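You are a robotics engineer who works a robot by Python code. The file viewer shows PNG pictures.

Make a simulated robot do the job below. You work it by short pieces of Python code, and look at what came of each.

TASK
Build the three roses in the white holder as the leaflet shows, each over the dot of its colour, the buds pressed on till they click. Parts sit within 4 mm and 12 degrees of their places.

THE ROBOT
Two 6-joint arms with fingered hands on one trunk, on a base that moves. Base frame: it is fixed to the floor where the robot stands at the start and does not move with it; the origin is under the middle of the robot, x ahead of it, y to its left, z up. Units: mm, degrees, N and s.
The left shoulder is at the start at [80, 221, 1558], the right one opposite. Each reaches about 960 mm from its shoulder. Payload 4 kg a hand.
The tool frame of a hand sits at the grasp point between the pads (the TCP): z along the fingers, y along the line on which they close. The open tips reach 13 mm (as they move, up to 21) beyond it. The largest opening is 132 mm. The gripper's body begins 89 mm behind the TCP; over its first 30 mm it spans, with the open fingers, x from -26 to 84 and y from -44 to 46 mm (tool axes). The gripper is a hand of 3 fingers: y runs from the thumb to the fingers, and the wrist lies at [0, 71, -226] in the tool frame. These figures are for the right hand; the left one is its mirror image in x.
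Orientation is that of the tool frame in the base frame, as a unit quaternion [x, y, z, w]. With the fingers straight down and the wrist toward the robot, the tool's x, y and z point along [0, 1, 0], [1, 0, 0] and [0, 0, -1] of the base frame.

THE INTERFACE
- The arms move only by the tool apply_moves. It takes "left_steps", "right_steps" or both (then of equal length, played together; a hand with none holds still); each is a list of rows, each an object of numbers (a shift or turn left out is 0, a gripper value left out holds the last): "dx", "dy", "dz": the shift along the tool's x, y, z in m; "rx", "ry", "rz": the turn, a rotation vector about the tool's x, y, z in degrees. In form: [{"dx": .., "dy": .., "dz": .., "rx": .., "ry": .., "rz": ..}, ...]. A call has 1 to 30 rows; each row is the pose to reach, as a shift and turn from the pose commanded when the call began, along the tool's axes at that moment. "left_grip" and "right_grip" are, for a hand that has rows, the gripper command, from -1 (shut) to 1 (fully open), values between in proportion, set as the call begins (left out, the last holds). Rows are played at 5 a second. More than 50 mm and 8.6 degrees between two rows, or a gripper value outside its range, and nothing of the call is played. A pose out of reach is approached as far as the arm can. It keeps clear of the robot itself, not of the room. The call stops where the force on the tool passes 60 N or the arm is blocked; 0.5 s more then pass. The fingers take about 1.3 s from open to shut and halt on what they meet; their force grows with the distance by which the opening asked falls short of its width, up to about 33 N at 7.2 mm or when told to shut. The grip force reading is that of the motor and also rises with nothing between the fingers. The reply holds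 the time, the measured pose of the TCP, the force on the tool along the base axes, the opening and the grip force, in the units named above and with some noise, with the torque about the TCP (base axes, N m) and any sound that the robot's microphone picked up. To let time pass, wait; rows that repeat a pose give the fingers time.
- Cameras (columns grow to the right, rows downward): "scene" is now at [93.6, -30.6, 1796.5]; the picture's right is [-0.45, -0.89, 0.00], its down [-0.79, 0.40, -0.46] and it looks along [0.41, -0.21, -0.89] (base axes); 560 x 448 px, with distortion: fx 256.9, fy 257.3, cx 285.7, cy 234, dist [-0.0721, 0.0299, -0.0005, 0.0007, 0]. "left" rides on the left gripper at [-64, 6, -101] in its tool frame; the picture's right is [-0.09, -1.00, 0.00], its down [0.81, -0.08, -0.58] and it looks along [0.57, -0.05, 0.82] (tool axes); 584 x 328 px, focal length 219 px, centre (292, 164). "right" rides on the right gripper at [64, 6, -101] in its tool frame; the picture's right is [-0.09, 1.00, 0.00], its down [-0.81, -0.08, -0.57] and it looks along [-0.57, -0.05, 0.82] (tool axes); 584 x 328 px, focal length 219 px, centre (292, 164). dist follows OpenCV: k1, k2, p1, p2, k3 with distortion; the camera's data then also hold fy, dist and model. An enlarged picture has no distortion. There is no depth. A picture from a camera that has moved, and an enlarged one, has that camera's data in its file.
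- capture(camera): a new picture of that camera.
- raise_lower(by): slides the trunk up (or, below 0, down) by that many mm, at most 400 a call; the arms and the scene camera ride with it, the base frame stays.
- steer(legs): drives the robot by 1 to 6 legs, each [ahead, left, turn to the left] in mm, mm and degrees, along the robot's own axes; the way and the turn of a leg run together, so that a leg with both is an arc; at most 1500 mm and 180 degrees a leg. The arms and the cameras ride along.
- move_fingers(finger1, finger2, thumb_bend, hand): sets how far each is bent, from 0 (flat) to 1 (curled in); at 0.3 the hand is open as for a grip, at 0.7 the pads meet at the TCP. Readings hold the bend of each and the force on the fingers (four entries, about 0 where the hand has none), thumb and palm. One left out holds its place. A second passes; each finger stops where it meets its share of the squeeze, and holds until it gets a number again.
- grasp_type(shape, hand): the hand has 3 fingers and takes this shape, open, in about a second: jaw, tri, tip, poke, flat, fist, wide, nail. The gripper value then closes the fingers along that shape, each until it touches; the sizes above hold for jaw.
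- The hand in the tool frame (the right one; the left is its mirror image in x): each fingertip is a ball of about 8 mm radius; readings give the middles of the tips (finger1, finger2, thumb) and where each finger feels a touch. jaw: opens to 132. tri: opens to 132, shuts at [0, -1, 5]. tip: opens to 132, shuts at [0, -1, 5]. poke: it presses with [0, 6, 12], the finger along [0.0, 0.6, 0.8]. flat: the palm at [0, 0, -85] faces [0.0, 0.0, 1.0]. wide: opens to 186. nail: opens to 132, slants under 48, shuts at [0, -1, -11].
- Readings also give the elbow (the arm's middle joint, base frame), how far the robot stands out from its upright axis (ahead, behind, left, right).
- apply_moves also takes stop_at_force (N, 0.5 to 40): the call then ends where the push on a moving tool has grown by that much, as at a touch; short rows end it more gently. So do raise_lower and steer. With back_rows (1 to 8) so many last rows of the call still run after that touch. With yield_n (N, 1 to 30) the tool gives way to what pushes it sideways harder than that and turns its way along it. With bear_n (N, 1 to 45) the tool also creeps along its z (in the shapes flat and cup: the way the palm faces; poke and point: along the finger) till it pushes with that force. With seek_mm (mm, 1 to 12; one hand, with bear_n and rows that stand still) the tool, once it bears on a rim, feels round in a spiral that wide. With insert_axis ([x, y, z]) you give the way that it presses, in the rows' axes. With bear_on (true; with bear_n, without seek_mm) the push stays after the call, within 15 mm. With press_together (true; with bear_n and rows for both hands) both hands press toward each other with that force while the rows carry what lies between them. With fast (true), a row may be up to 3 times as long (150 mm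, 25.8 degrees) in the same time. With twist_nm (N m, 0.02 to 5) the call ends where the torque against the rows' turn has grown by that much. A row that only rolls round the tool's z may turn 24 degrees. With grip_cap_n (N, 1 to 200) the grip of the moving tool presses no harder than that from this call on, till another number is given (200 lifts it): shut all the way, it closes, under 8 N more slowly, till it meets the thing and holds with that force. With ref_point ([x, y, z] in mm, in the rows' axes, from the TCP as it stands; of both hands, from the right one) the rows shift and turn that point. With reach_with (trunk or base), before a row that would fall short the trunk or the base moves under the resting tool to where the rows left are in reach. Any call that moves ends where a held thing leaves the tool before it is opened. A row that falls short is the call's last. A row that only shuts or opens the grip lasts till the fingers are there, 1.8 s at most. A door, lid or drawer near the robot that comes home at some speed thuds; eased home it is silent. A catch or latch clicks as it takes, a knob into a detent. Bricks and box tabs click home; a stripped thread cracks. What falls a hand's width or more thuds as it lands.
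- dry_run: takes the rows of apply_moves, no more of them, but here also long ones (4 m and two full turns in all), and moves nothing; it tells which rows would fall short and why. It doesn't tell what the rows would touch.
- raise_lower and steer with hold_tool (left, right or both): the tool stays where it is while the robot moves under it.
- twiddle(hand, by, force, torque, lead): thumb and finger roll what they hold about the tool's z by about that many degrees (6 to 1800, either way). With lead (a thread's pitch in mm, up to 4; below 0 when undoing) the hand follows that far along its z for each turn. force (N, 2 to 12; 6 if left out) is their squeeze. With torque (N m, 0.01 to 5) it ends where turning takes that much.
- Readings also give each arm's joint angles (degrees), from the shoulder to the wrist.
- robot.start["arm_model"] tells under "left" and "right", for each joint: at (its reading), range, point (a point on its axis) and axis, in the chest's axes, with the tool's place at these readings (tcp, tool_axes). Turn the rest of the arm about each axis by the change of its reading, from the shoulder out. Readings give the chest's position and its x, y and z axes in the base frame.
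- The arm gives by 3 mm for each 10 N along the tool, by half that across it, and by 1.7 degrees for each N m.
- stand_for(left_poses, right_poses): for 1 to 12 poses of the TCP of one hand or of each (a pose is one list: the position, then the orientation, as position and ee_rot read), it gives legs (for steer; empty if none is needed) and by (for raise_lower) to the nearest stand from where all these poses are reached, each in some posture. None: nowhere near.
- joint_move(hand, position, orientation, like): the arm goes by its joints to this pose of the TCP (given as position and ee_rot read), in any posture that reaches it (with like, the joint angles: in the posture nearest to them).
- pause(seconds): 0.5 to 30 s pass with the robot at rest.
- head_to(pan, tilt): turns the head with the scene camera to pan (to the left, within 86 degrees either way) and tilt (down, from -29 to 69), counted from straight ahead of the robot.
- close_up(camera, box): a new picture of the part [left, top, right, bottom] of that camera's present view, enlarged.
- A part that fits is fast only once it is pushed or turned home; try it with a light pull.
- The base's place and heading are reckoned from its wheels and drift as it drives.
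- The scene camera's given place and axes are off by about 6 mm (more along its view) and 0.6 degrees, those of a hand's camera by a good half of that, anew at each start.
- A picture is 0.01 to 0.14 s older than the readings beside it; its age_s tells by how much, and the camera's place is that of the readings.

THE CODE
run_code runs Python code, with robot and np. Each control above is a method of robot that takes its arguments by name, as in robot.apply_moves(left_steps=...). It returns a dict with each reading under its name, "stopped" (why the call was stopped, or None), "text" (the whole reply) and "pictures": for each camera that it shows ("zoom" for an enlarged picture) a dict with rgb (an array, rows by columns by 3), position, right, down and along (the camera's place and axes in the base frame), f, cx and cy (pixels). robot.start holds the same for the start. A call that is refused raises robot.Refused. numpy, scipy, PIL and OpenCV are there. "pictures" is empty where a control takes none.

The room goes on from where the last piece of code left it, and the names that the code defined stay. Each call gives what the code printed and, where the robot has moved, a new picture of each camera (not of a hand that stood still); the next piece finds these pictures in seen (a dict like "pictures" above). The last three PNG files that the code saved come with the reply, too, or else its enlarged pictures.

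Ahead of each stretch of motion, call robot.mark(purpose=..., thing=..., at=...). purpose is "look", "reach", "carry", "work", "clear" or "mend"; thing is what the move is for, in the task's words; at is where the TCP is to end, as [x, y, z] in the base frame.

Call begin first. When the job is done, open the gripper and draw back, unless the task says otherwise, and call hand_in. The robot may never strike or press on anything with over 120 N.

Request:
begin()

```text
The code runs in /workdir/runs/start0.
t: 0.0
left_position: [567.9, 398.1, 942.2]
left_ee_rot: [0.708, 0.707, 0.0, -0.001]
left_force: [0.4, 1.1, 0.2]
left_torque: [-0.02, 0.0, 0.0]
left_finger_gap: 131.7
left_gripper_force: 0.0
left_shape: jaw
left_bend: [0.3, 0.3, 0.3]
left_finger forces: [0.1, 0.1, 0.1, 0.0, 0.1, 0.0]
left_fingertips: [[-12.0, 74.3, 5.2], [11.7, 73.7, 4.6], [0.2, -75.0, 3.4]]
left_joint angles: [17.7, 37.8, 0.0, 39.0, -12.4, -114.8, -19.1]
left_elbow: [328.2, 300.2, 1286.4]
right_position: [267.6, -603.3, 941.3]
right_ee_rot: [0.707, 0.707, -0.001, -0.001]
right_force: [-0.3, -0.2, 0.4]
right_torque: [-0.01, 0.0, 0.03]
right_finger_gap: 131.8
right_gripper_force: 0.1
right_shape: jaw
right_bend: [0.3, 0.3, 0.3]
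right_finger forces: [0.1, 0.0, 0.1, 0.1, 0.0, 0.0]
right_fingertips: [[12.1, 73.6, 5.0], [-12.6, 74.1, 5.3], [0.5, -74.8, 3.6]]
right_joint angles: [56.3, 12.2, 0.0, 79.0, -35.1, -111.8, -63.6]
right_elbow: [143.1, -315.2, 1197.7]
trunk travel left (down, up): [-811.0, 29.0]
robot x, y, heading: [-1.7, -1.2, 0.0]
stands out: [702.0, 290.0, 448.0, 656.0]
chest position: [4.1, -1.1, 1559.3]
chest axes: [[1.0, 0.0, -0.0024], [0.0, 1.0, 0.0004], [0.0024, -0.0004, 1.0]]
head pan, tilt: [-26.8, 62.6]
at 0 s; pictures: scene, right, left
```

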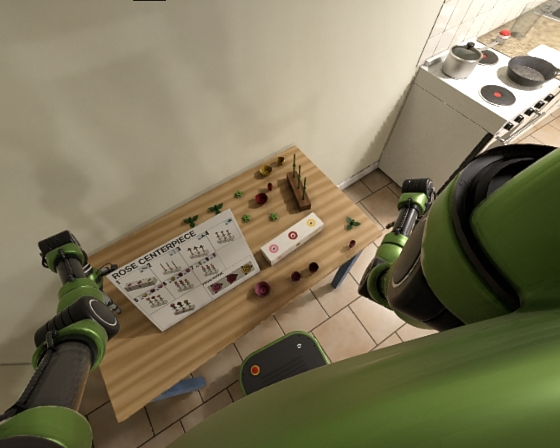

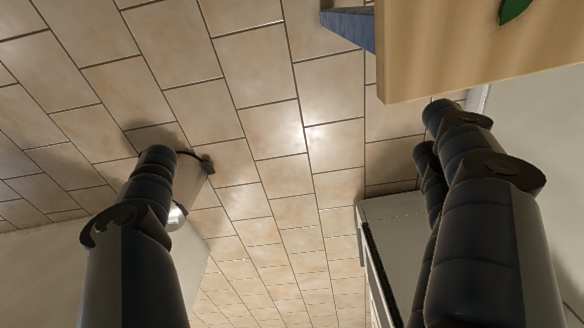

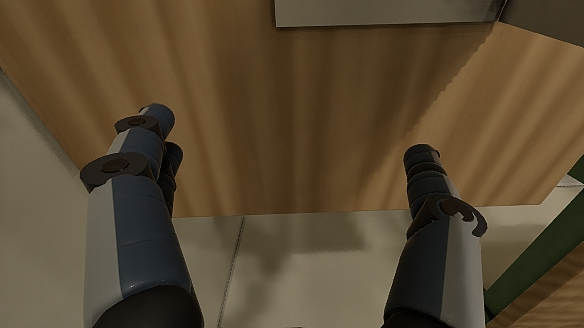

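```python
from PIL import Image
import os, cv2
print(robot.start.keys())
print(robot.start['arm_model'])
def save(p,name,scale=1):
    im=Image.fromarray(p['rgb'])
    if scale!=1: im=im.resize((int(im.width*scale),int(im.height*scale)),Image.LANCZOS)
    im.save(name)
def zoom(cam,box,name=None):
    r=robot.close_up(camera=cam,box=box)
    p=r['pictures']['zoom']
    if name: save(p,name)
    return p
z1=zoom('scene',[100,195,270,335],'a.png')
z2=zoom('scene',[225,140,385,305],'b.png')
print({k:v for k,v in z1.items() if k!='rgb'}, z1['rgb'].shape)
print({k:v for k,v in robot.start['pictures']['scene'].items() if k!='rgb'})
```

```text
dict_keys(['stopped', 'text', 't', 'left_position', 'left_ee_rot', 'left_force', 'left_torque', 'left_finger_gap', 'left_gripper_force', 'left_shape', 'left_bend', 'left_finger forces', 'left_fingertips', 'left_joint angles', 'left_elbow', 'right_position', 'right_ee_rot', 'right_force', 'right_torque', 'right_finger_gap', 'right_gripper_force', 'right_shape', 'right_bend', 'right_finger forces', 'right_fingertips', 'right_joint angles', 'right_elbow', 'trunk travel left (down, up)', 'robot x, y, heading', 'stands out', 'chest position', 'chest axes', 'head pan, tilt', 'pictures', 'arm_model'])
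{'left': {'at': [17.72, 37.8, 0.0, 39.0, -12.44, -114.84, -19.06], 'range': [[-107.0, 107.0], [-66.0, 124.0], [0.0, 0.0], [2.0, 147.0], [-164.0, 164.0], [-115.0, 115.0], [-172.0, 172.0]], 'point': [[76.0, 221.5, 103.8], [76.2, 221.4, 0.2], [142.1, 242.4, -88.5], [324.4, 300.4, -272.2], [417.8, 330.2, -333.9], [633.6, 399.1, -386.5], [588.8, 399.1, -440.3]], 'axis': [[-0.0024, 0.0004, 1.0], [0.3044, -0.9525, 0.0011], [0.0, 0.0, 0.0], [0.3044, -0.9525, 0.0011], [-0.9279, -0.2963, 0.2262], [0.2509, -0.9452, -0.2088], [0.6399, 0.0001, 0.7684]], 'slides': [False, False, False, False, False, False, False], 'tcp': [563.7, 399.1, -612.4], 'tool_axes': [[0.0, 1.0, -0.0001], [1.0, 0.0, 0.0037], [0.0037, -0.0001, -1.0]]}, 'right': {'at': [56.32, 12.16, 0.0, 78.99, -35.1, -111.78, -63.63], 'range': [[-107.0, 107.0], [-66.0, 124.0], [0.0, 0.0], [2.0, 147.0], [-164.0, 164.0], [-115.0, 115.0], [-172.0, 172.0]], 'point': [[76.0, -220.2, 104.0], [76.2, -220.2, 0.4], [89.6, -240.0, -109.5], [141.4, -316.9, -358.0], [202.6, -408.6, -393.6], [331.6, -602.1, -388.5], [286.8, -602.2, -442.3]], 'axis': [[0.0024, -0.0004, -1.0], [-0.8322, -0.5545, -0.0018], [0.0, 0.0, 0.0], [-0.8322, -0.5545, -0.0018], [0.5544, -0.832, 0.0217], [-0.6886, -0.4439, 0.5734], [-0.6398, -0.0002, -0.7686]], 'slides': [False, False, False, False, False, False, False], 'tcp': [261.7, -602.2, -614.4], 'tool_axes': [[0.0, 1.0, -0.0003], [1.0, 0.0, 0.0039], [0.0039, -0.0003, -1.0]]}}
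{'position': array([  93.6,  -30.6, 1796.5]), 'right': array([-4.501e-01, -8.930e-01,  7.000e-04]), 'down': array([-0.7938,  0.3997, -0.4584]), 'along': array([ 0.4091, -0.2069, -0.8887]), 'f': 788.8, 'cx': 600.5, 'cy': 123.3, 'age_s': 0.043} (445, 560, 3)
{'position': array([  93.6,  -30.6, 1796.5]), 'right': array([-4.501e-01, -8.930e-01,  7.000e-04]), 'down': array([-0.7938,  0.3997, -0.4584]), 'along': array([ 0.4091, -0.2069, -0.8887]), 'f': 256.9, 'cx': 285.7, 'cy': 234.0, 'fy': 257.3, 'dist': array([-0.0721,  0.0299, -0.0005,  0.0007,  0.    ]), 'model': 'radial', 'age_s': 0.043}
at 0 s; pictures: a.png, b.png
```

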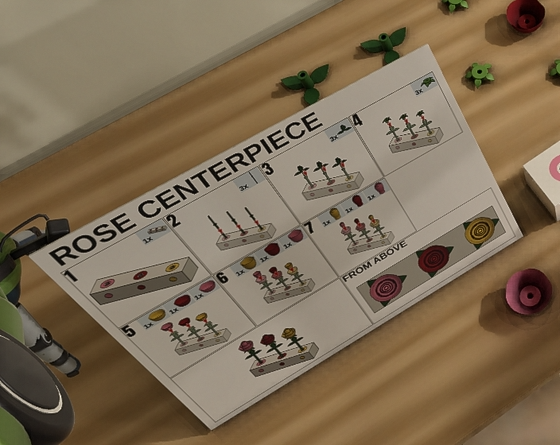

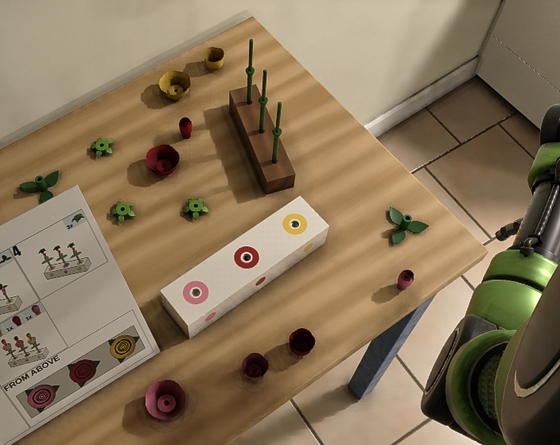

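```python
def zoomc(cam,cx,cy,w,name=None,scale=2):
    asp = 0.8 if cam=='scene' else 328/584
    p=zoom(cam,[cx-w/2,cy-w*asp/2,cx+w/2,cy+w*asp/2])
    if name: save(p,name,scale)
    return p
za=zoomc('scene',155,275,80,'a.png')
zb=zoomc('scene',207,240,80,'b.png')
zc=zoomc('scene',205,285,80,'c.png')
```

```text
at 0 s; pictures: a.png, b.png, c.png
```

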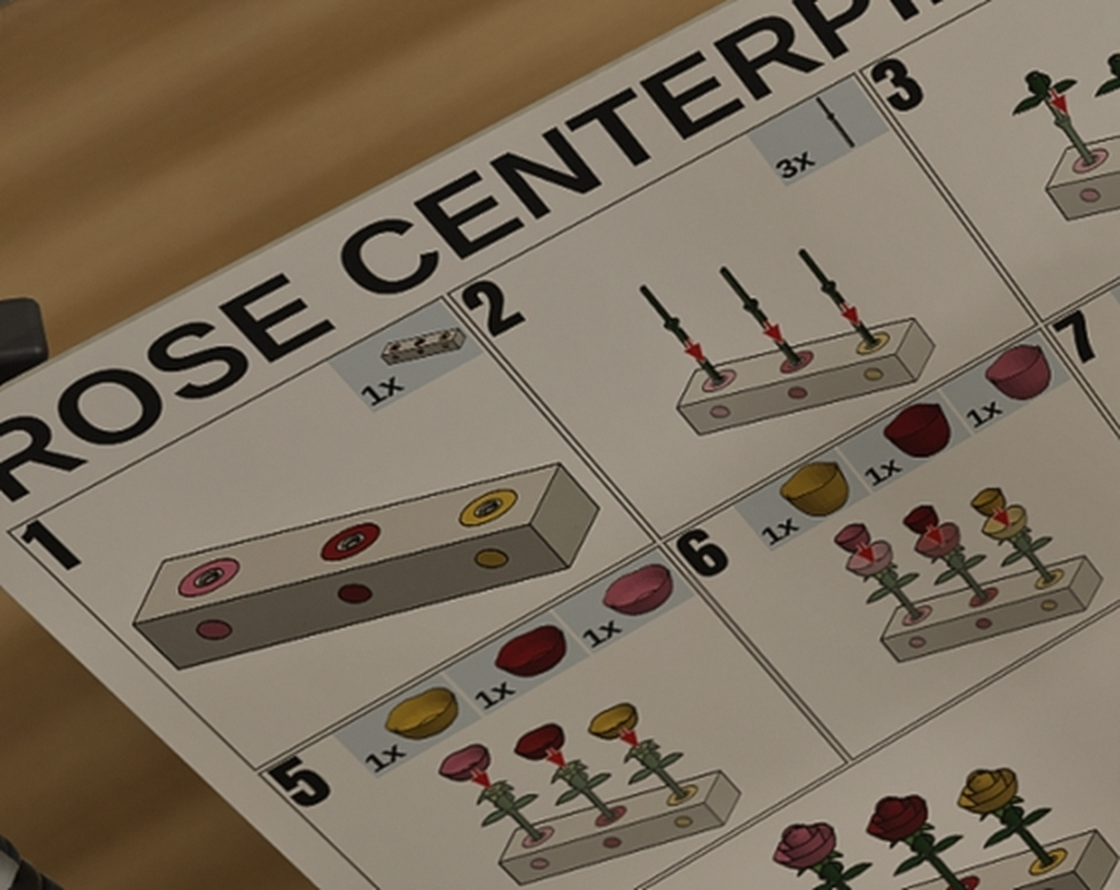

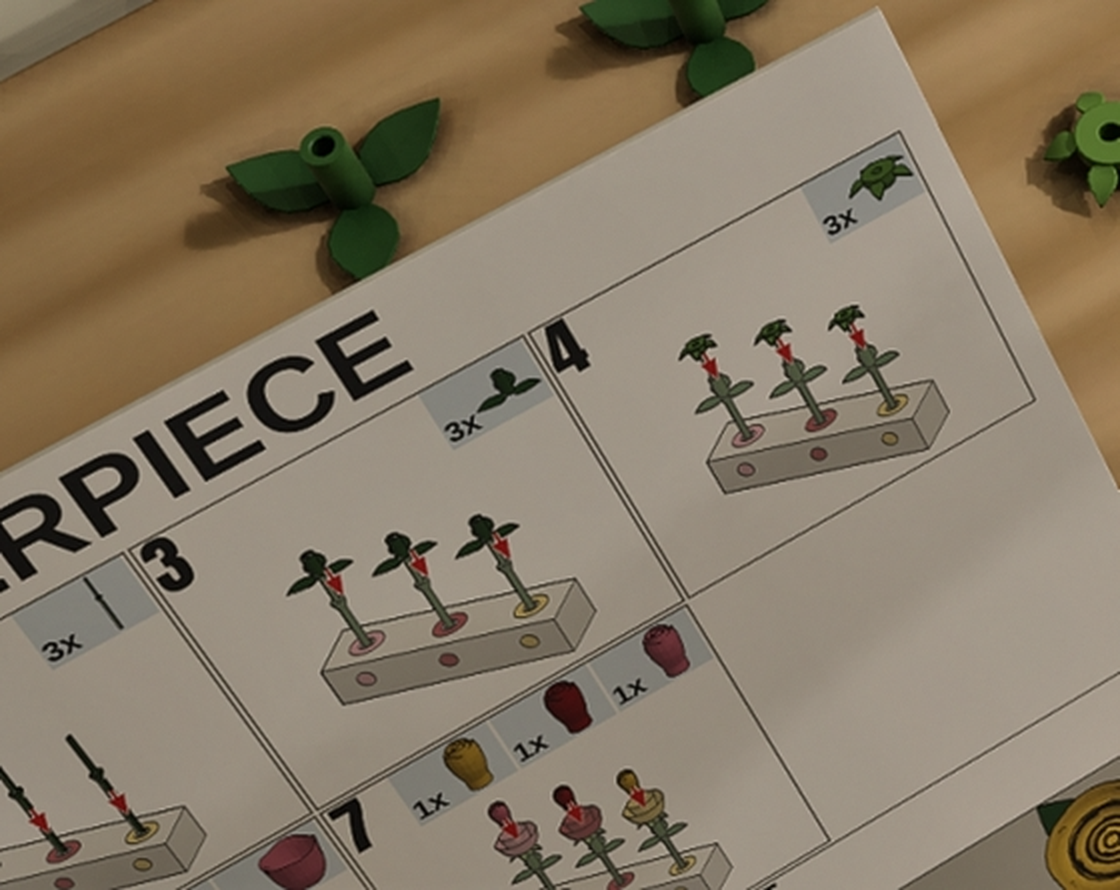

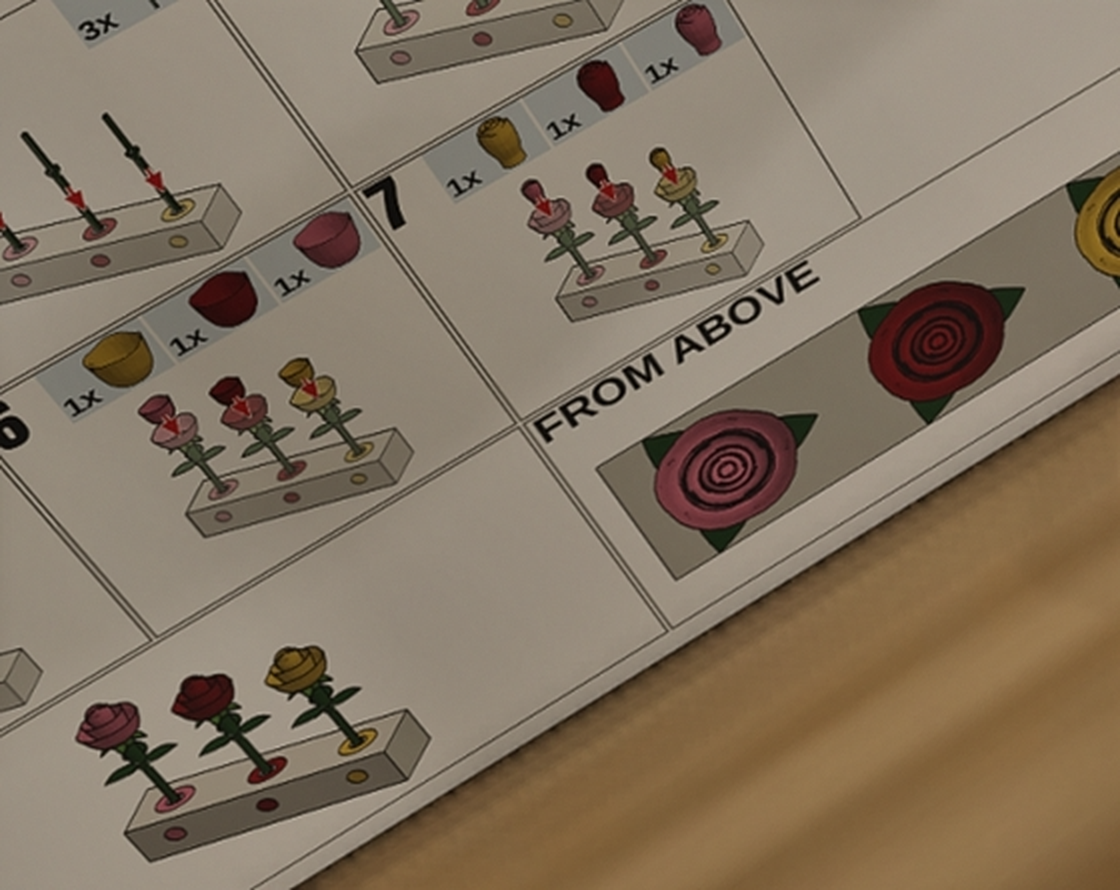

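```python
za=zoomc('scene',280,175,80,'a.png')
zb=zoomc('scene',255,210,80,'b.png')
zc=zoomc('scene',290,260,95,'c.png')
```

```text
at 0 s; pictures: a.png, b.png, c.png
```

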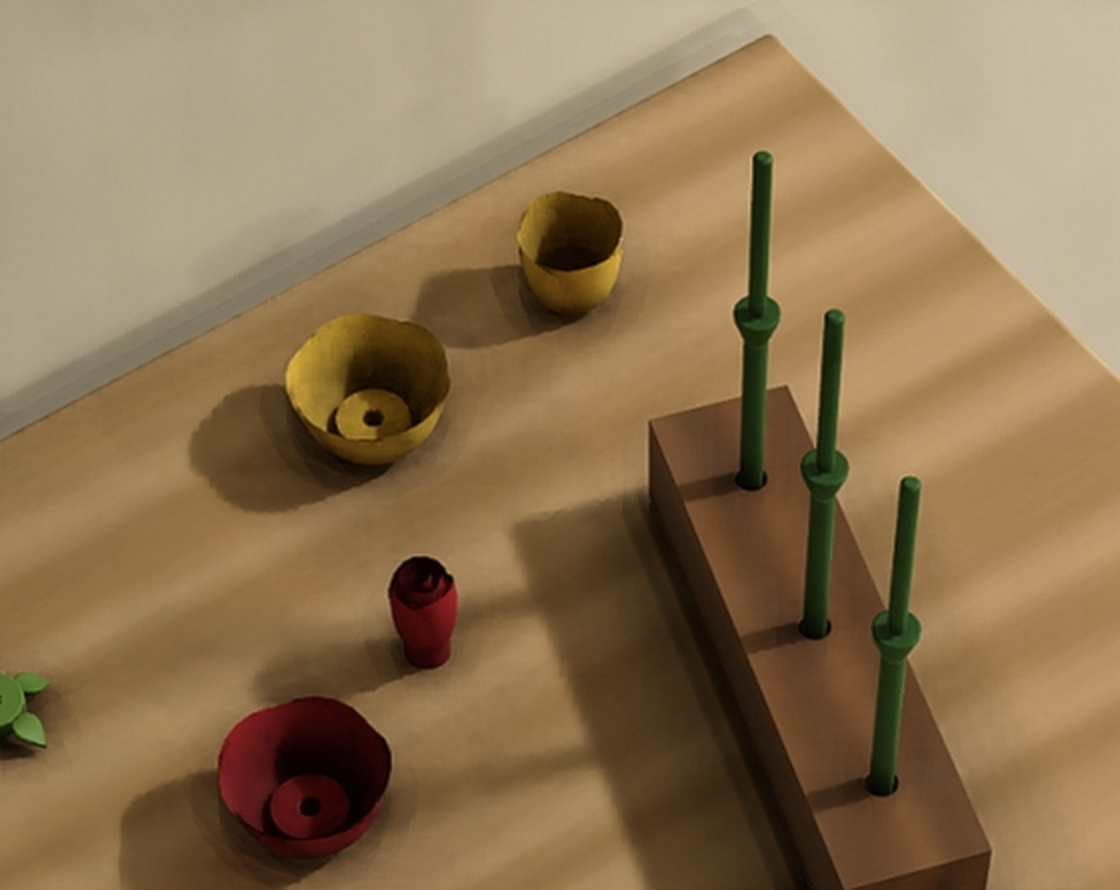

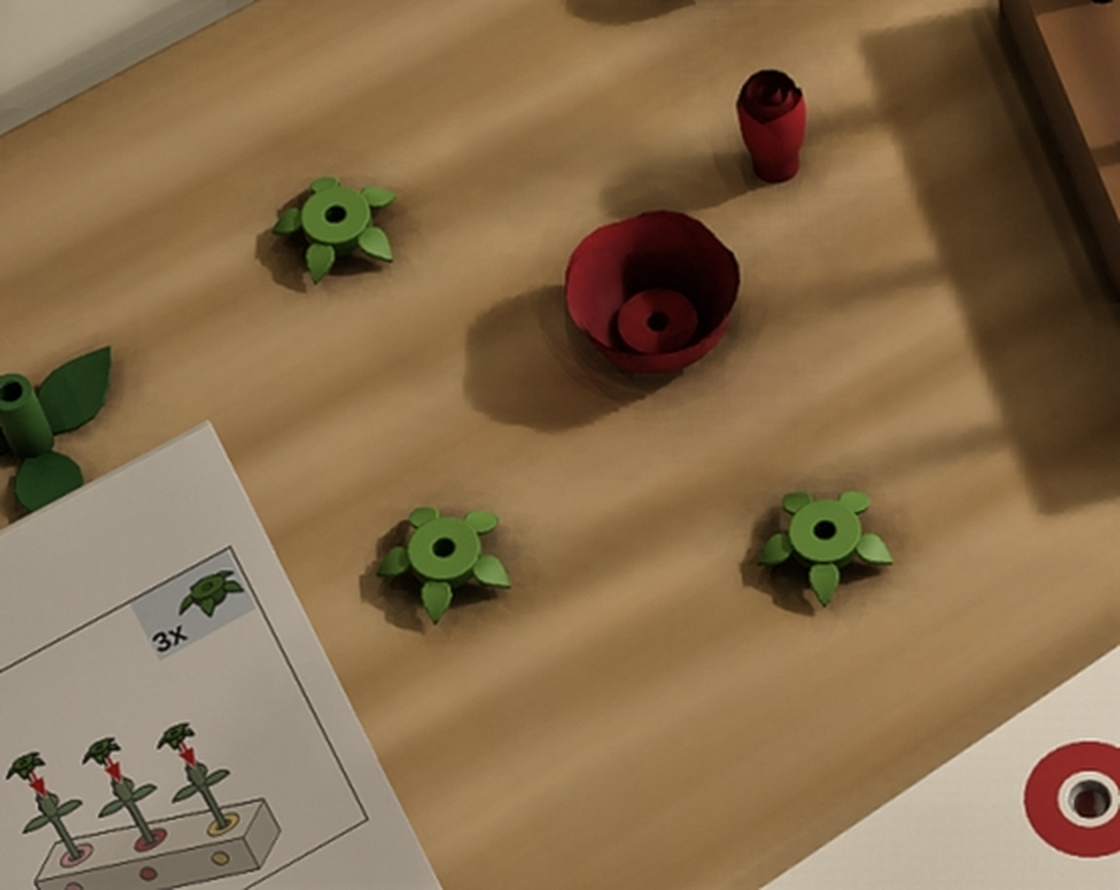

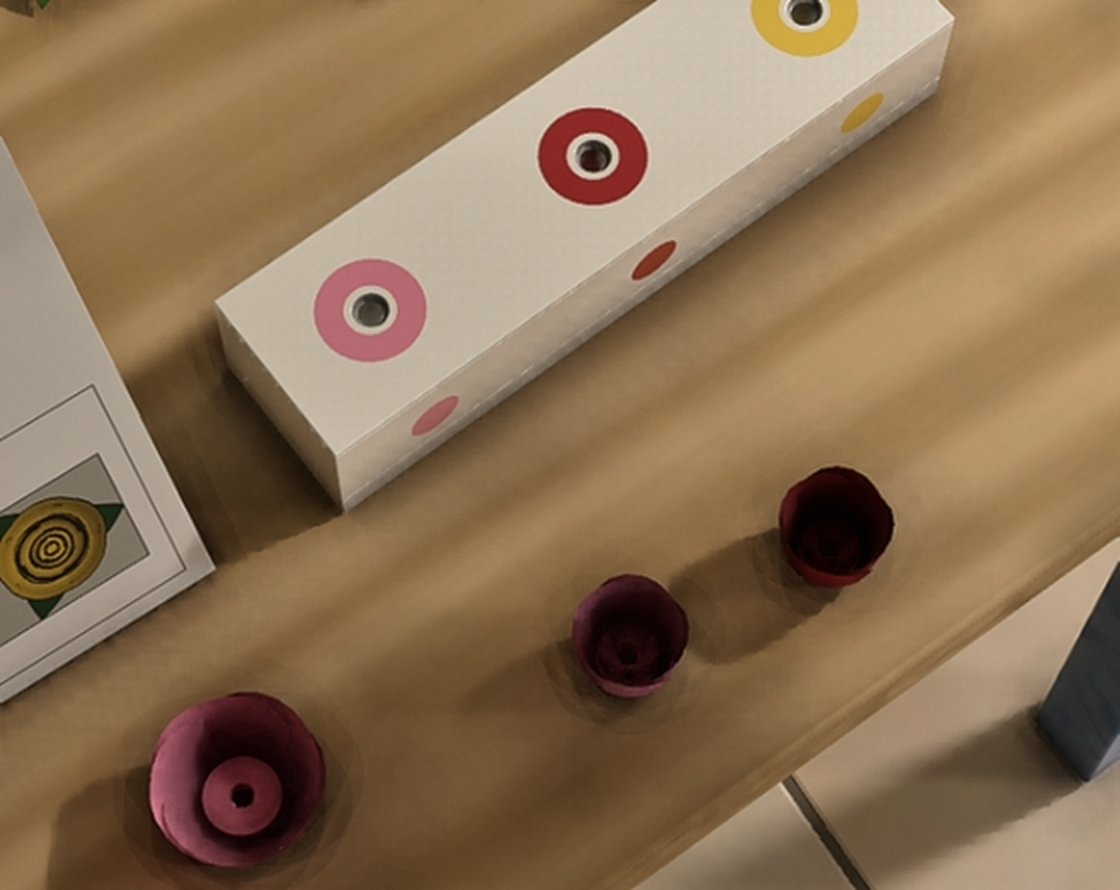

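```python
zd=zoomc('scene',345,232,80,'a.png')
ze=zoomc('scene',232,280,70,'b.png')
zf=zoomc('scene',260,230,260,'c.png')
```

```text
at 0 s; pictures: a.png, b.png, c.png
```

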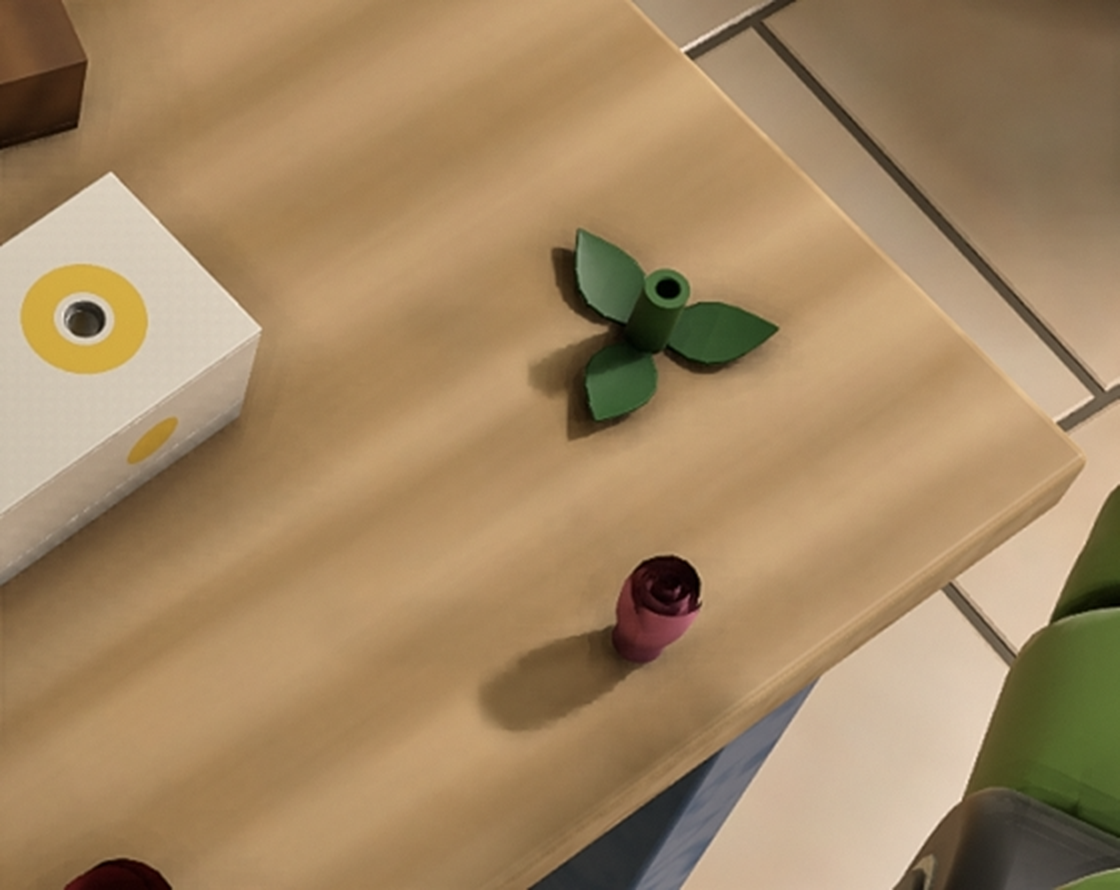

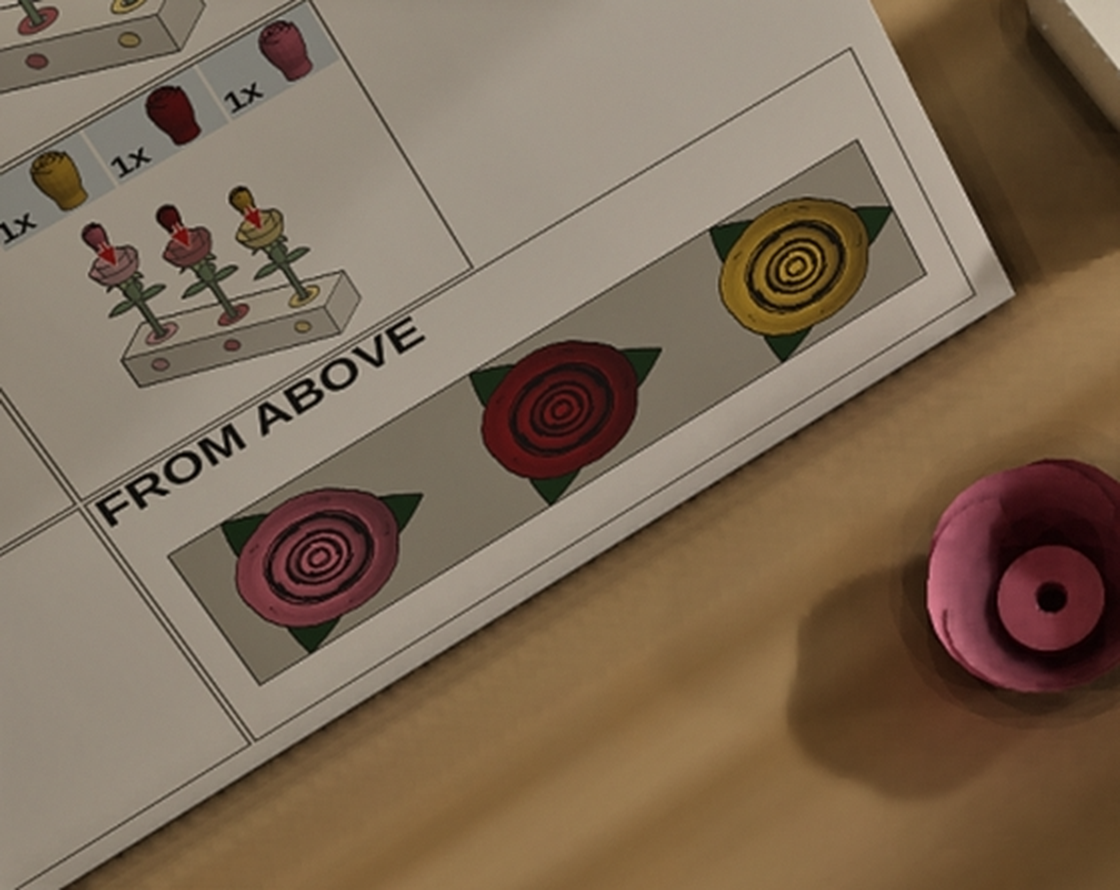

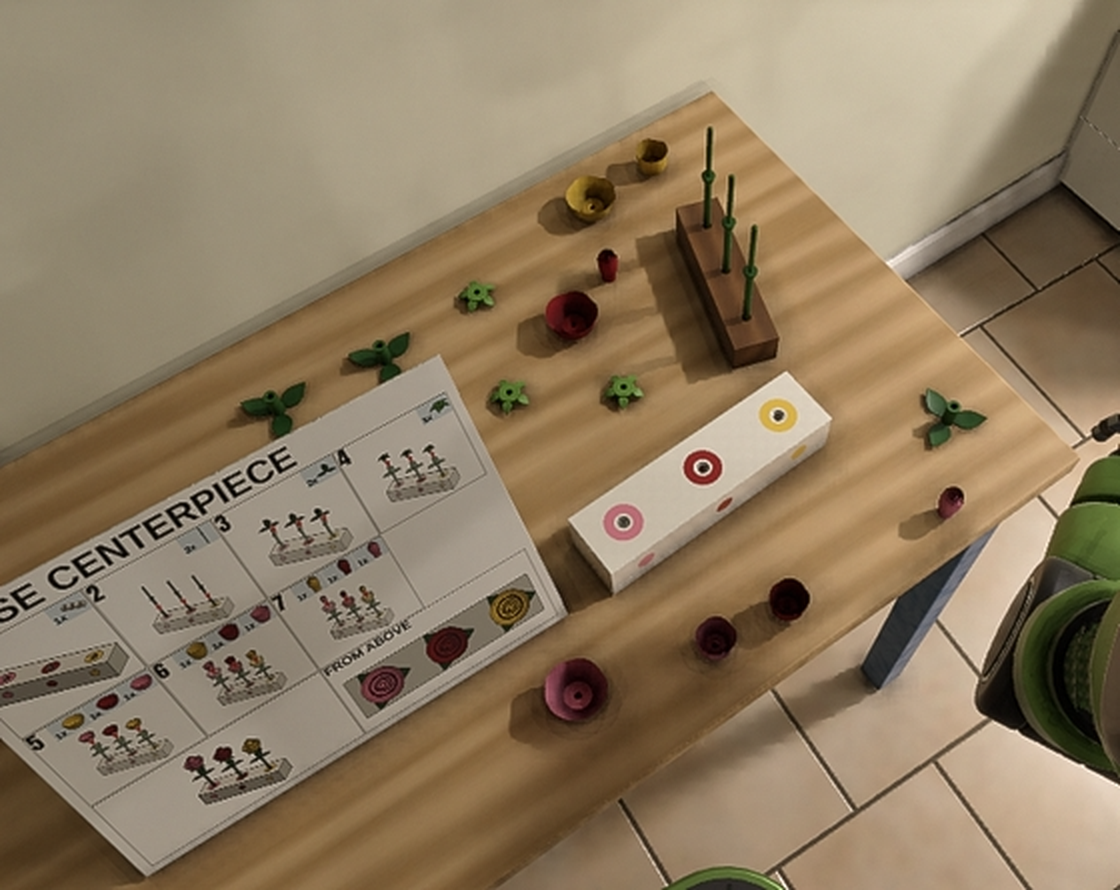

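```python
zg=zoomc('scene',150,310,240,'a.png')
zh=zoomc('scene',110,265,100,'b.png')
r=robot.capture(camera='left'); save(r['pictures']['left'],'c.png',2)
print({k:v for k,v in r['pictures']['left'].items() if k!='rgb'})
```

```text
{'position': array([ 574.4,  333.2, 1045.7]), 'right': array([-0.9958, -0.0918,  0.0011]), 'down': array([-0.0744,  0.8137,  0.5765]), 'along': array([-0.0538,  0.5741, -0.817 ]), 'f': 218.9, 'cx': 292.0, 'cy': 164.0, 'age_s': 0.018}
at 0 s; pictures: a.png, b.png, c.png
```

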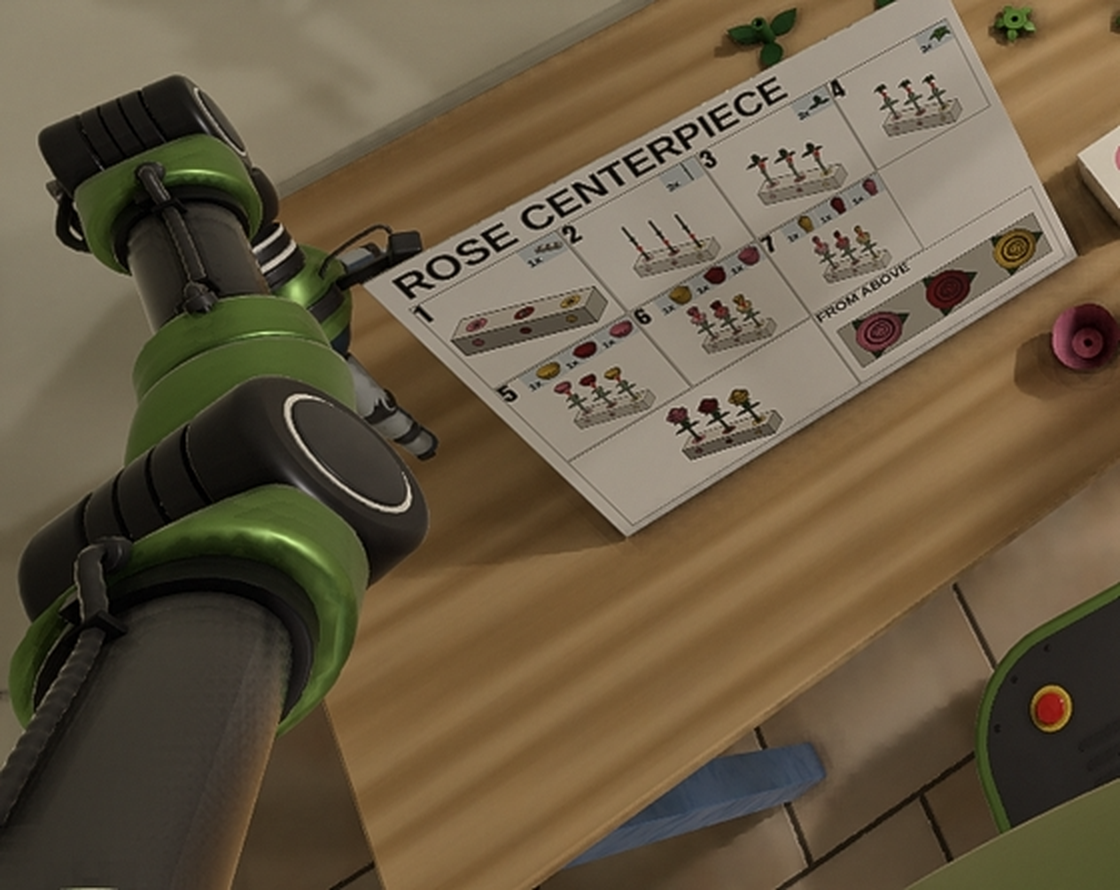

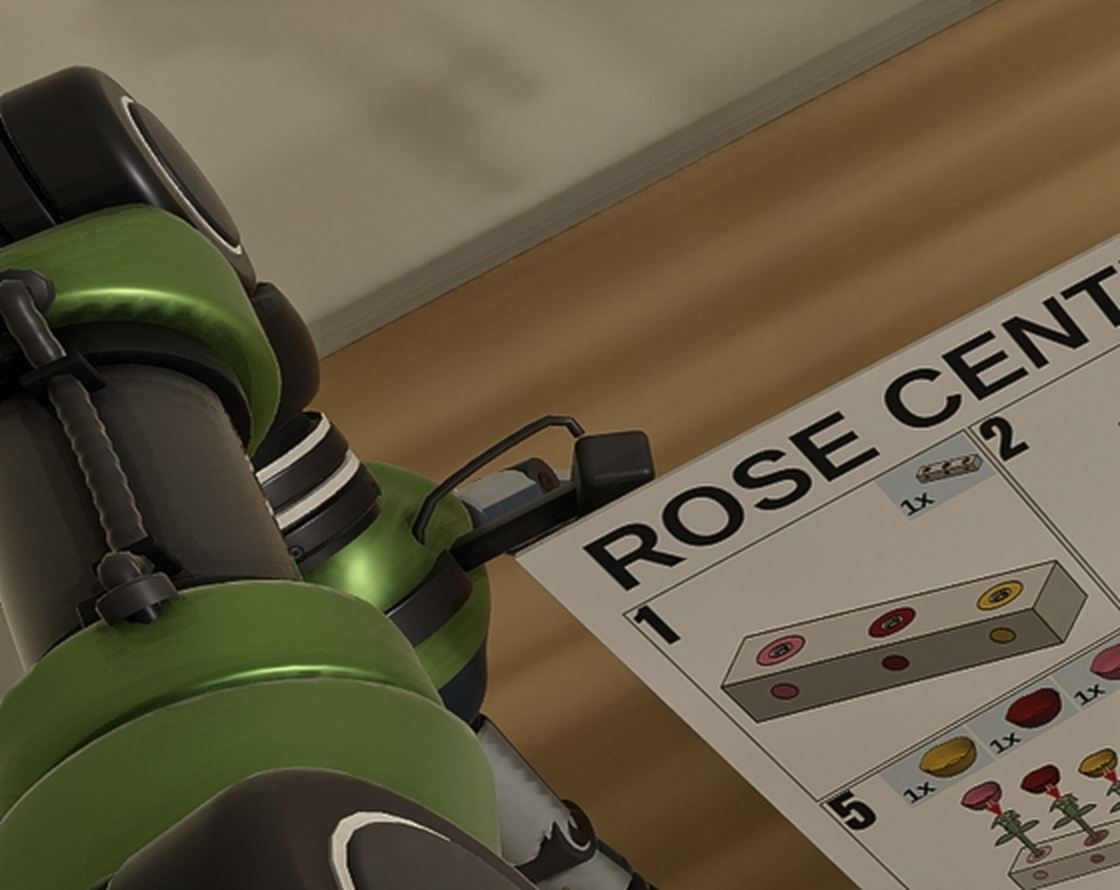

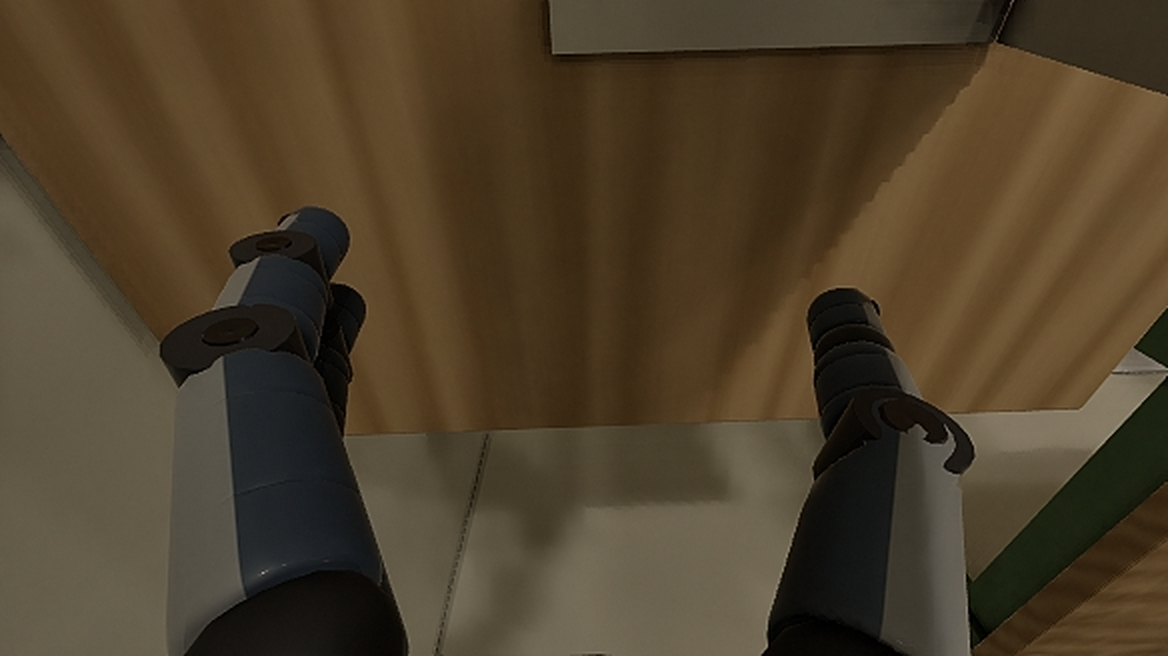

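```python
def ray(p,u,v):
    if 'dist' in p and p['dist'] is not None:
        K=np.array([[p['f'],0,p['cx']],[0,p.get('fy',p['f']),p['cy']],[0,0,1]])
        x,y=cv2.undistortPoints(np.array([[[u,v]]],float),K,np.array(p['dist']))[0,0]
    else:
        x=(u-p['cx'])/p['f']; y=(v-p['cy'])/p['f']
    d=x*np.array(p['right'])+y*np.array(p['down'])+np.array(p['along'])
    return np.array(p['position'],float), d/np.linalg.norm(d)
def hit(p,u,v,z):
    o,d=ray(p,u,v); return o+d*(z-o[2])/d[2]
def tri(rays):
    A=np.zeros((3,3));b=np.zeros(3)
    for o,d in rays:
        M=np.eye(3)-np.outer(d,d);A+=M;b+=M@o
    X=np.linalg.solve(A,b)
    return X,[round(float(np.linalg.norm(np.cross(X-o,d))),2) for o,d in rays]
def proj(p,X):
    X=np.array(X,float)-p['position']
    z=X@p['along'];x=X@p['right']/z;y=X@p['down']/z
    if 'dist' in p and p['dist'] is not None:
        k1,k2,p1,p2,k3=p['dist'];r2=x*x+y*y;c=1+k1*r2+k2*r2*r2+k3*r2**3
        x,y=x*c+2*p1*x*y+p2*(r2+2*x*x),y*c+p1*(r2+2*y*y)+2*p2*x*y
    return np.array([p['cx']+p['f']*x,p['cy']+p.get('fy',p['f'])*y])
np.set_printoptions(precision=1,suppress=True)
zr=zoomc('right',440,60,200,'a.png')
zl=zoomc('left',480,50,200,'b.png')
print({k:v for k,v in zr.items() if k!='rgb'},zr['rgb'].shape)
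print({k:v for k,v in zd.items() if k!='rgb'},zd['rgb'].shape)
```

```text
Traceback (most recent call last):
  File "code6", line 26, in <module>
    zl=zoomc('left',480,50,200,'b.png')
  File "code2", line 3, in zoomc
    p=zoom(cam,[cx-w/2,cy-w*asp/2,cx+w/2,cy+w*asp/2])
  File "code1", line 10, in zoom
    r=robot.close_up(camera=cam,box=box)
Refused: -6.164383561643838 is not a number from 0 to 328
at 0 s; pictures: a.png
```

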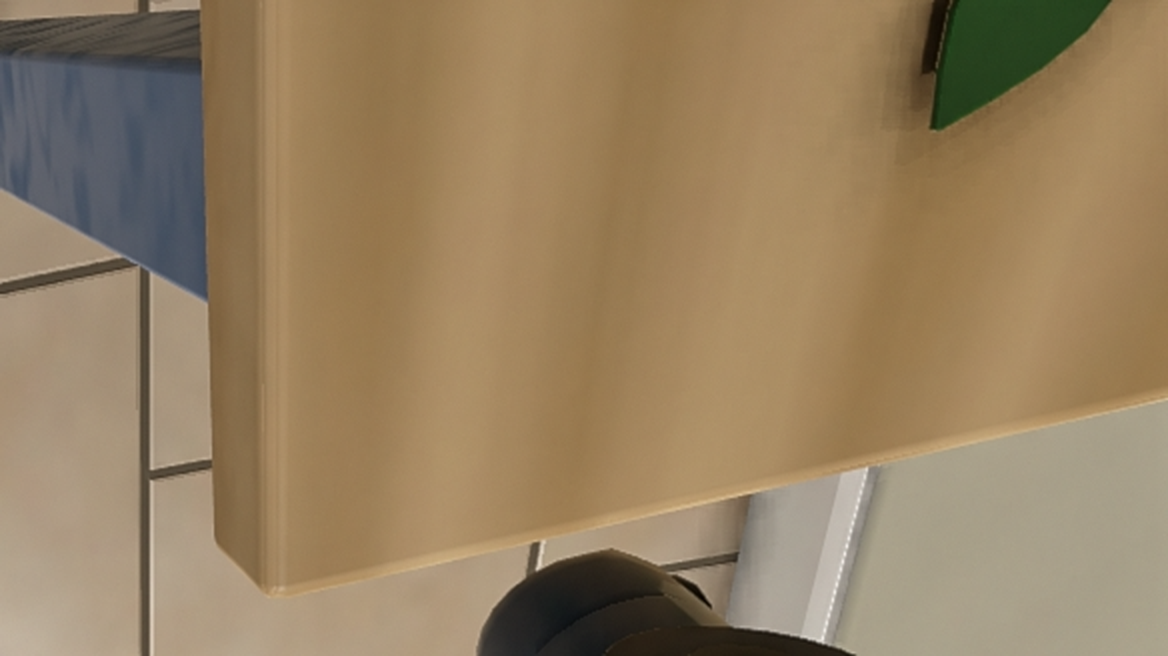

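```python
def zoomc(cam,cx,cy,w,name=None,scale=2):
    W,H=(560,448) if cam=='scene' else (584,328)
    h=w*H/W
    cx=min(max(cx,w/2),W-w/2); cy=min(max(cy,h/2),H-h/2)
    p=zoom(cam,[cx-w/2,cy-h/2,cx+w/2,cy+h/2])
    if name: save(p,name,scale)
    return p
def R2(p,u,v): return ray(p,u/2,v/2)
def H2(p,u,v,z): return hit(p,u/2,v/2,z)
print(tri([R2(zr,275,594),R2(zd,1084,461)]))
print(tri([R2(zr,935,128),R2(zd,779,329)]))
zl=zoomc('left',480,50,200,'b.png')
```

```text
(array([ 350.7, -616. ,  851.8]), [1.4, 1.4])
(array([ 431.6, -563.2,  844.9]), [0.36, 0.36])
at 0 s; pictures: b.png
```

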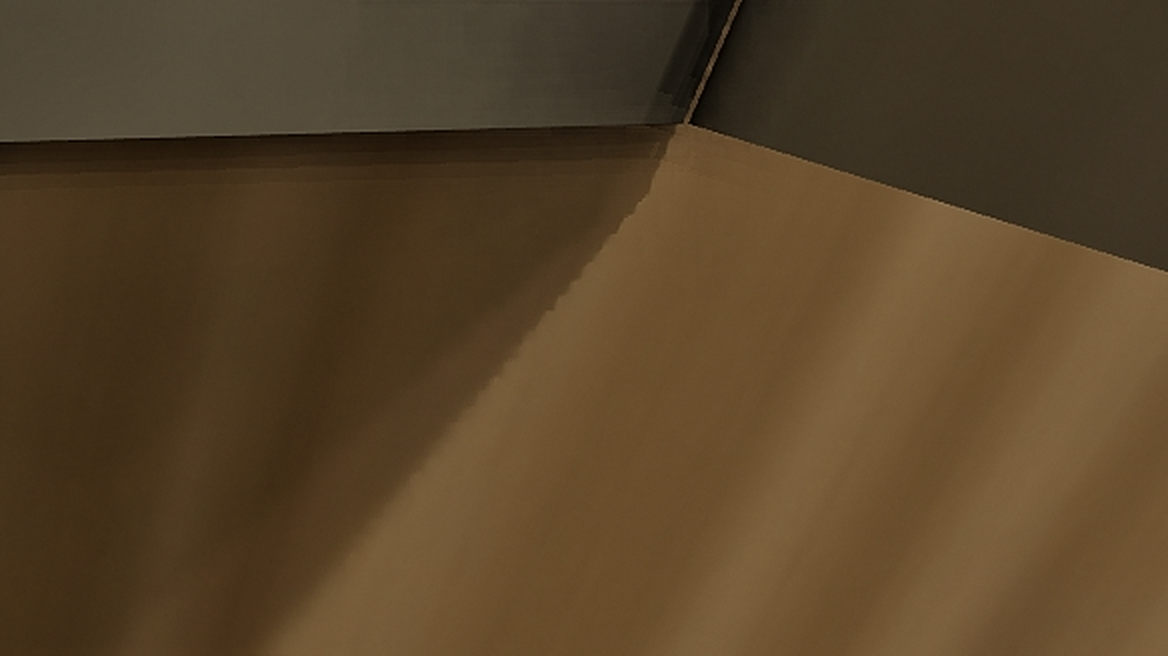

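```python
print(tri([R2(zl,686,123),R2(zg,627,535)]))
ZT=835
pts={'corner FR':(zd,1084,461),'corner BR':(zf,712,90),'leaflet BL':(zg,627,535),'leaflet BR':(zg,1076,255),
'holder FL bottom':(zc,344,510),'holder FR bottom':(zc,937,88),'leaf3':(zd,647,338),'pink bud':(zd,636,645),
'pink outer':(zc,243,800),'pink inner':(zc,625,660),'red inner':(zc,825,555),
'yel outer':(za,375,435),'yel inner':(za,570,295),'red bud':(za,428,655),'red outer':(za,312,825),
'sep1':(zb,337,235),'sep2':(zb,445,565),'sep3':(zb,825,545),'leaf1':(zf,277,412),'leaf2':(zf,385,360),'block FL':(zf,733,367),'block FR':(zf,776,355)}
for k,(p,u,v) in pts.items(): print(k,H2(p,u,v,ZT))
for k,(p,u,v) in {'pink':(zc,370,310),'red':(zc,593,156),'yel':(zc,805,11),'holder FLtop':(zc,338,454),'holder BLtop':(zc,216,303),'holder FRtop':(zc,954,18)}.items(): print(k,H2(p,u,v,ZT+45))
for k,(p,u,v) in {'s1':(za,751,480),'s2':(za,815,628),'s3':(za,882,785)}.items(): print(k,H2(p,u,v,ZT+45))
def vheight(p,u,v,xy):
    o,d=R2(p,u,v); t=((np.array(xy[:2])-o[:2])@d[:2])/(d[:2]@d[:2]); X=o+t*d; return X, np.linalg.norm(X[:2]-xy[:2])
print(vheight(zc,338,454,H2(zc,344,510,ZT)))
print(vheight(zc,954,18,H2(zc,937,88,ZT)))
print(vheight(zd,666,287,H2(zd,647,338,ZT)))
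print(vheight(zd,665,585,H2(zd,636,645,ZT)))
print(vheight(za,423,580,H2(za,428,655,ZT)))
for (a,b,c) in [((751,480),(757,314),(763,158)),((815,628),(825,468),(834,316)),((882,785),(897,629),(910,483))]:
    B=H2(za,*a,ZT+45); print(B,vheight(za,*b,B),vheight(za,*c,B))
```

```text
(array([391.7, 325.8, 814.7]), [1.14, 1.14])
corner FR [ 354.1 -625.3  835. ]
corner BR [ 977.2 -530.7  835. ]
leaflet BL [385.2 319.5 835. ]
leaflet BR [437.6 -92.5 835. ]
holder FL bottom [ 435.3 -140.6  835. ]
holder FR bottom [ 485.2 -403.2  835. ]
leaf3 [ 450.6 -529.8  835. ]
pink bud [ 363.8 -468.5  835. ]
pink outer [360.  -68.8 835. ]
pink inner [ 345.8 -201.3  835. ]
red inner [ 347.8 -278.6  835. ]
yel outer [ 867.2 -318.   835. ]
yel inner [ 894. -407.  835.]
red bud [ 773.2 -294.2  835. ]
red outer [ 728.1 -231.1  835. ]
sep1 [ 814.  -153.2  835. ]
sep2 [ 680.9 -136.   835. ]
sep3 [ 633.8 -245.8  835. ]
leaf1 [773.7  86.7 835. ]
leaf2 [784.  -35.2 835. ]
block FL [ 609.2 -362.7  835. ]
block FR [ 601.9 -411.   835. ]
pink [ 479.4 -173.5  880. ]
red [ 497.1 -266.8  880. ]
yel [ 514.4 -359.9  880. ]
holder FLtop [ 437.6 -142.   880. ]
holder BLtop [ 504.9 -128.5  880. ]
holder FRtop [ 488.3 -405.3  880. ]
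s1 [ 758.  -407.3  880. ]
s2 [ 695.1 -397.7  880. ]
s3 [ 631.7 -387.8  880. ]
(array([ 435.1, -141.1,  886.8]), np.float64(0.5693368594359601))
(array([ 485.6, -402.8,  886.3]), np.float64(0.6157464486896123))
(array([ 451.7, -529. ,  865.5]), np.float64(1.2913605461537758))
(array([ 364.6, -468. ,  875.6]), np.float64(0.9297504184259929))
(array([ 773.1, -294.7,  875. ]), np.float64(0.47008257204097254))
[ 758.  -407.3  880. ] (array([ 758.2, -407. ,  958.5]), np.float64(0.39841975828636267)) (array([ 758.3, -406.8, 1024.2]), np.float64(0.6256781807125824))
[ 695.1 -397.7  880. ] (array([ 695.4, -397.3,  958.2]), np.float64(0.48737456070361096)) (array([ 695.7, -396.8, 1024.1]), np.float64(1.0405894353841922))
[ 631.7 -387.8  880. ] (array([ 632. , -387.4,  959.2]), np.float64(0.4816475259369189)) (array([ 632.3, -386.8, 1024.7]), np.float64(1.166385851233099))
at 0 s; pictures: none, as the robot has not moved
```

```python
import time
ZT=830
BL=H2(zg,627,535,ZT);BR=H2(zg,1076,255,ZT)
e=(BR-BL)/np.linalg.norm(BR-BL)
def hitplane(r,P,n):
    o,d=r; return o+d*((P-o)@n)/(d@n)
TL=hitplane(R2(zg,363,280),BL,e);TR=hitplane(R2(zf,440,354),BR,e)
print(BL,BR,TL,TR,np.linalg.norm(BR-BL),np.linalg.norm(TL-BL),np.linalg.norm(TR-BR))
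# parallelogram solve
rs=[R2(zg,627,535),R2(zg,1076,255),R2(zf,440,354),R2(zg,363,280)]
D=np.array([r[1] for r in rs]).T
lam=np.linalg.solve(np.c_[D[:,1],-D[:,2],D[:,3]],D[:,0]); lam=np.r_[1,lam]*np.linalg.norm(BL-rs[0][0])
C=[rs[0][0]+D[:,i]*lam[i] for i in range(4)]; print(C,np.linalg.norm(C[3]-C[0]))
LEAF=C
# rectified mosaic
Wd,Hd=1680,1188
uu,vv=np.meshgrid(np.linspace(0,1,Wd),np.linspace(1,0,Hd))
P=C[0]+uu[...,None]*(C[1]-C[0])+vv[...,None]*(C[3]-C[0])
out=np.zeros((Hd,Wd,3),np.float32);wt=np.zeros((Hd,Wd,1),np.float32)
for cx in (135,185,235):
  for cy in (230,270,310):
    p=zoomc('scene',cx,cy,90)
    X=P-p['position'];z=X@p['along'];u=(p['cx']+p['f']*(X@p['right'])/z).astype(np.float32);v=(p['cy']+p['f']*(X@p['down'])/z).astype(np.float32)
    m=((u>1)&(v>1)&(u<p['rgb'].shape[1]-2)&(v<p['rgb'].shape[0]-2))[...,None]
    out+=cv2.remap(p['rgb'],u-.5,v-.5,cv2.INTER_CUBIC)*m;wt+=m
out=np.clip(out/np.maximum(wt,1)*1.5,0,255).astype(np.uint8)
Image.fromarray(out).save('a.png')
Image.fromarray(out[130:470,840:1660]).resize((1640,680),Image.LANCZOS).save('b.png')
```

```text
[386.8 321.4 830. ] [439.4 -92.8 830. ] [ 537.7  340.5 1088.9] [ 584.6  -74.3 1093.1] 417.47686428716435 300.34767127976755 301.05544635292733
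[array([386.8, 321.4, 830. ]), array([442.5, -93.3, 821.3]), array([ 592.4,  -75. , 1081.8]), array([ 536.7,  339.7, 1090.6])] 301.1991245102469
at 0 s; pictures: a.png, b.png
```

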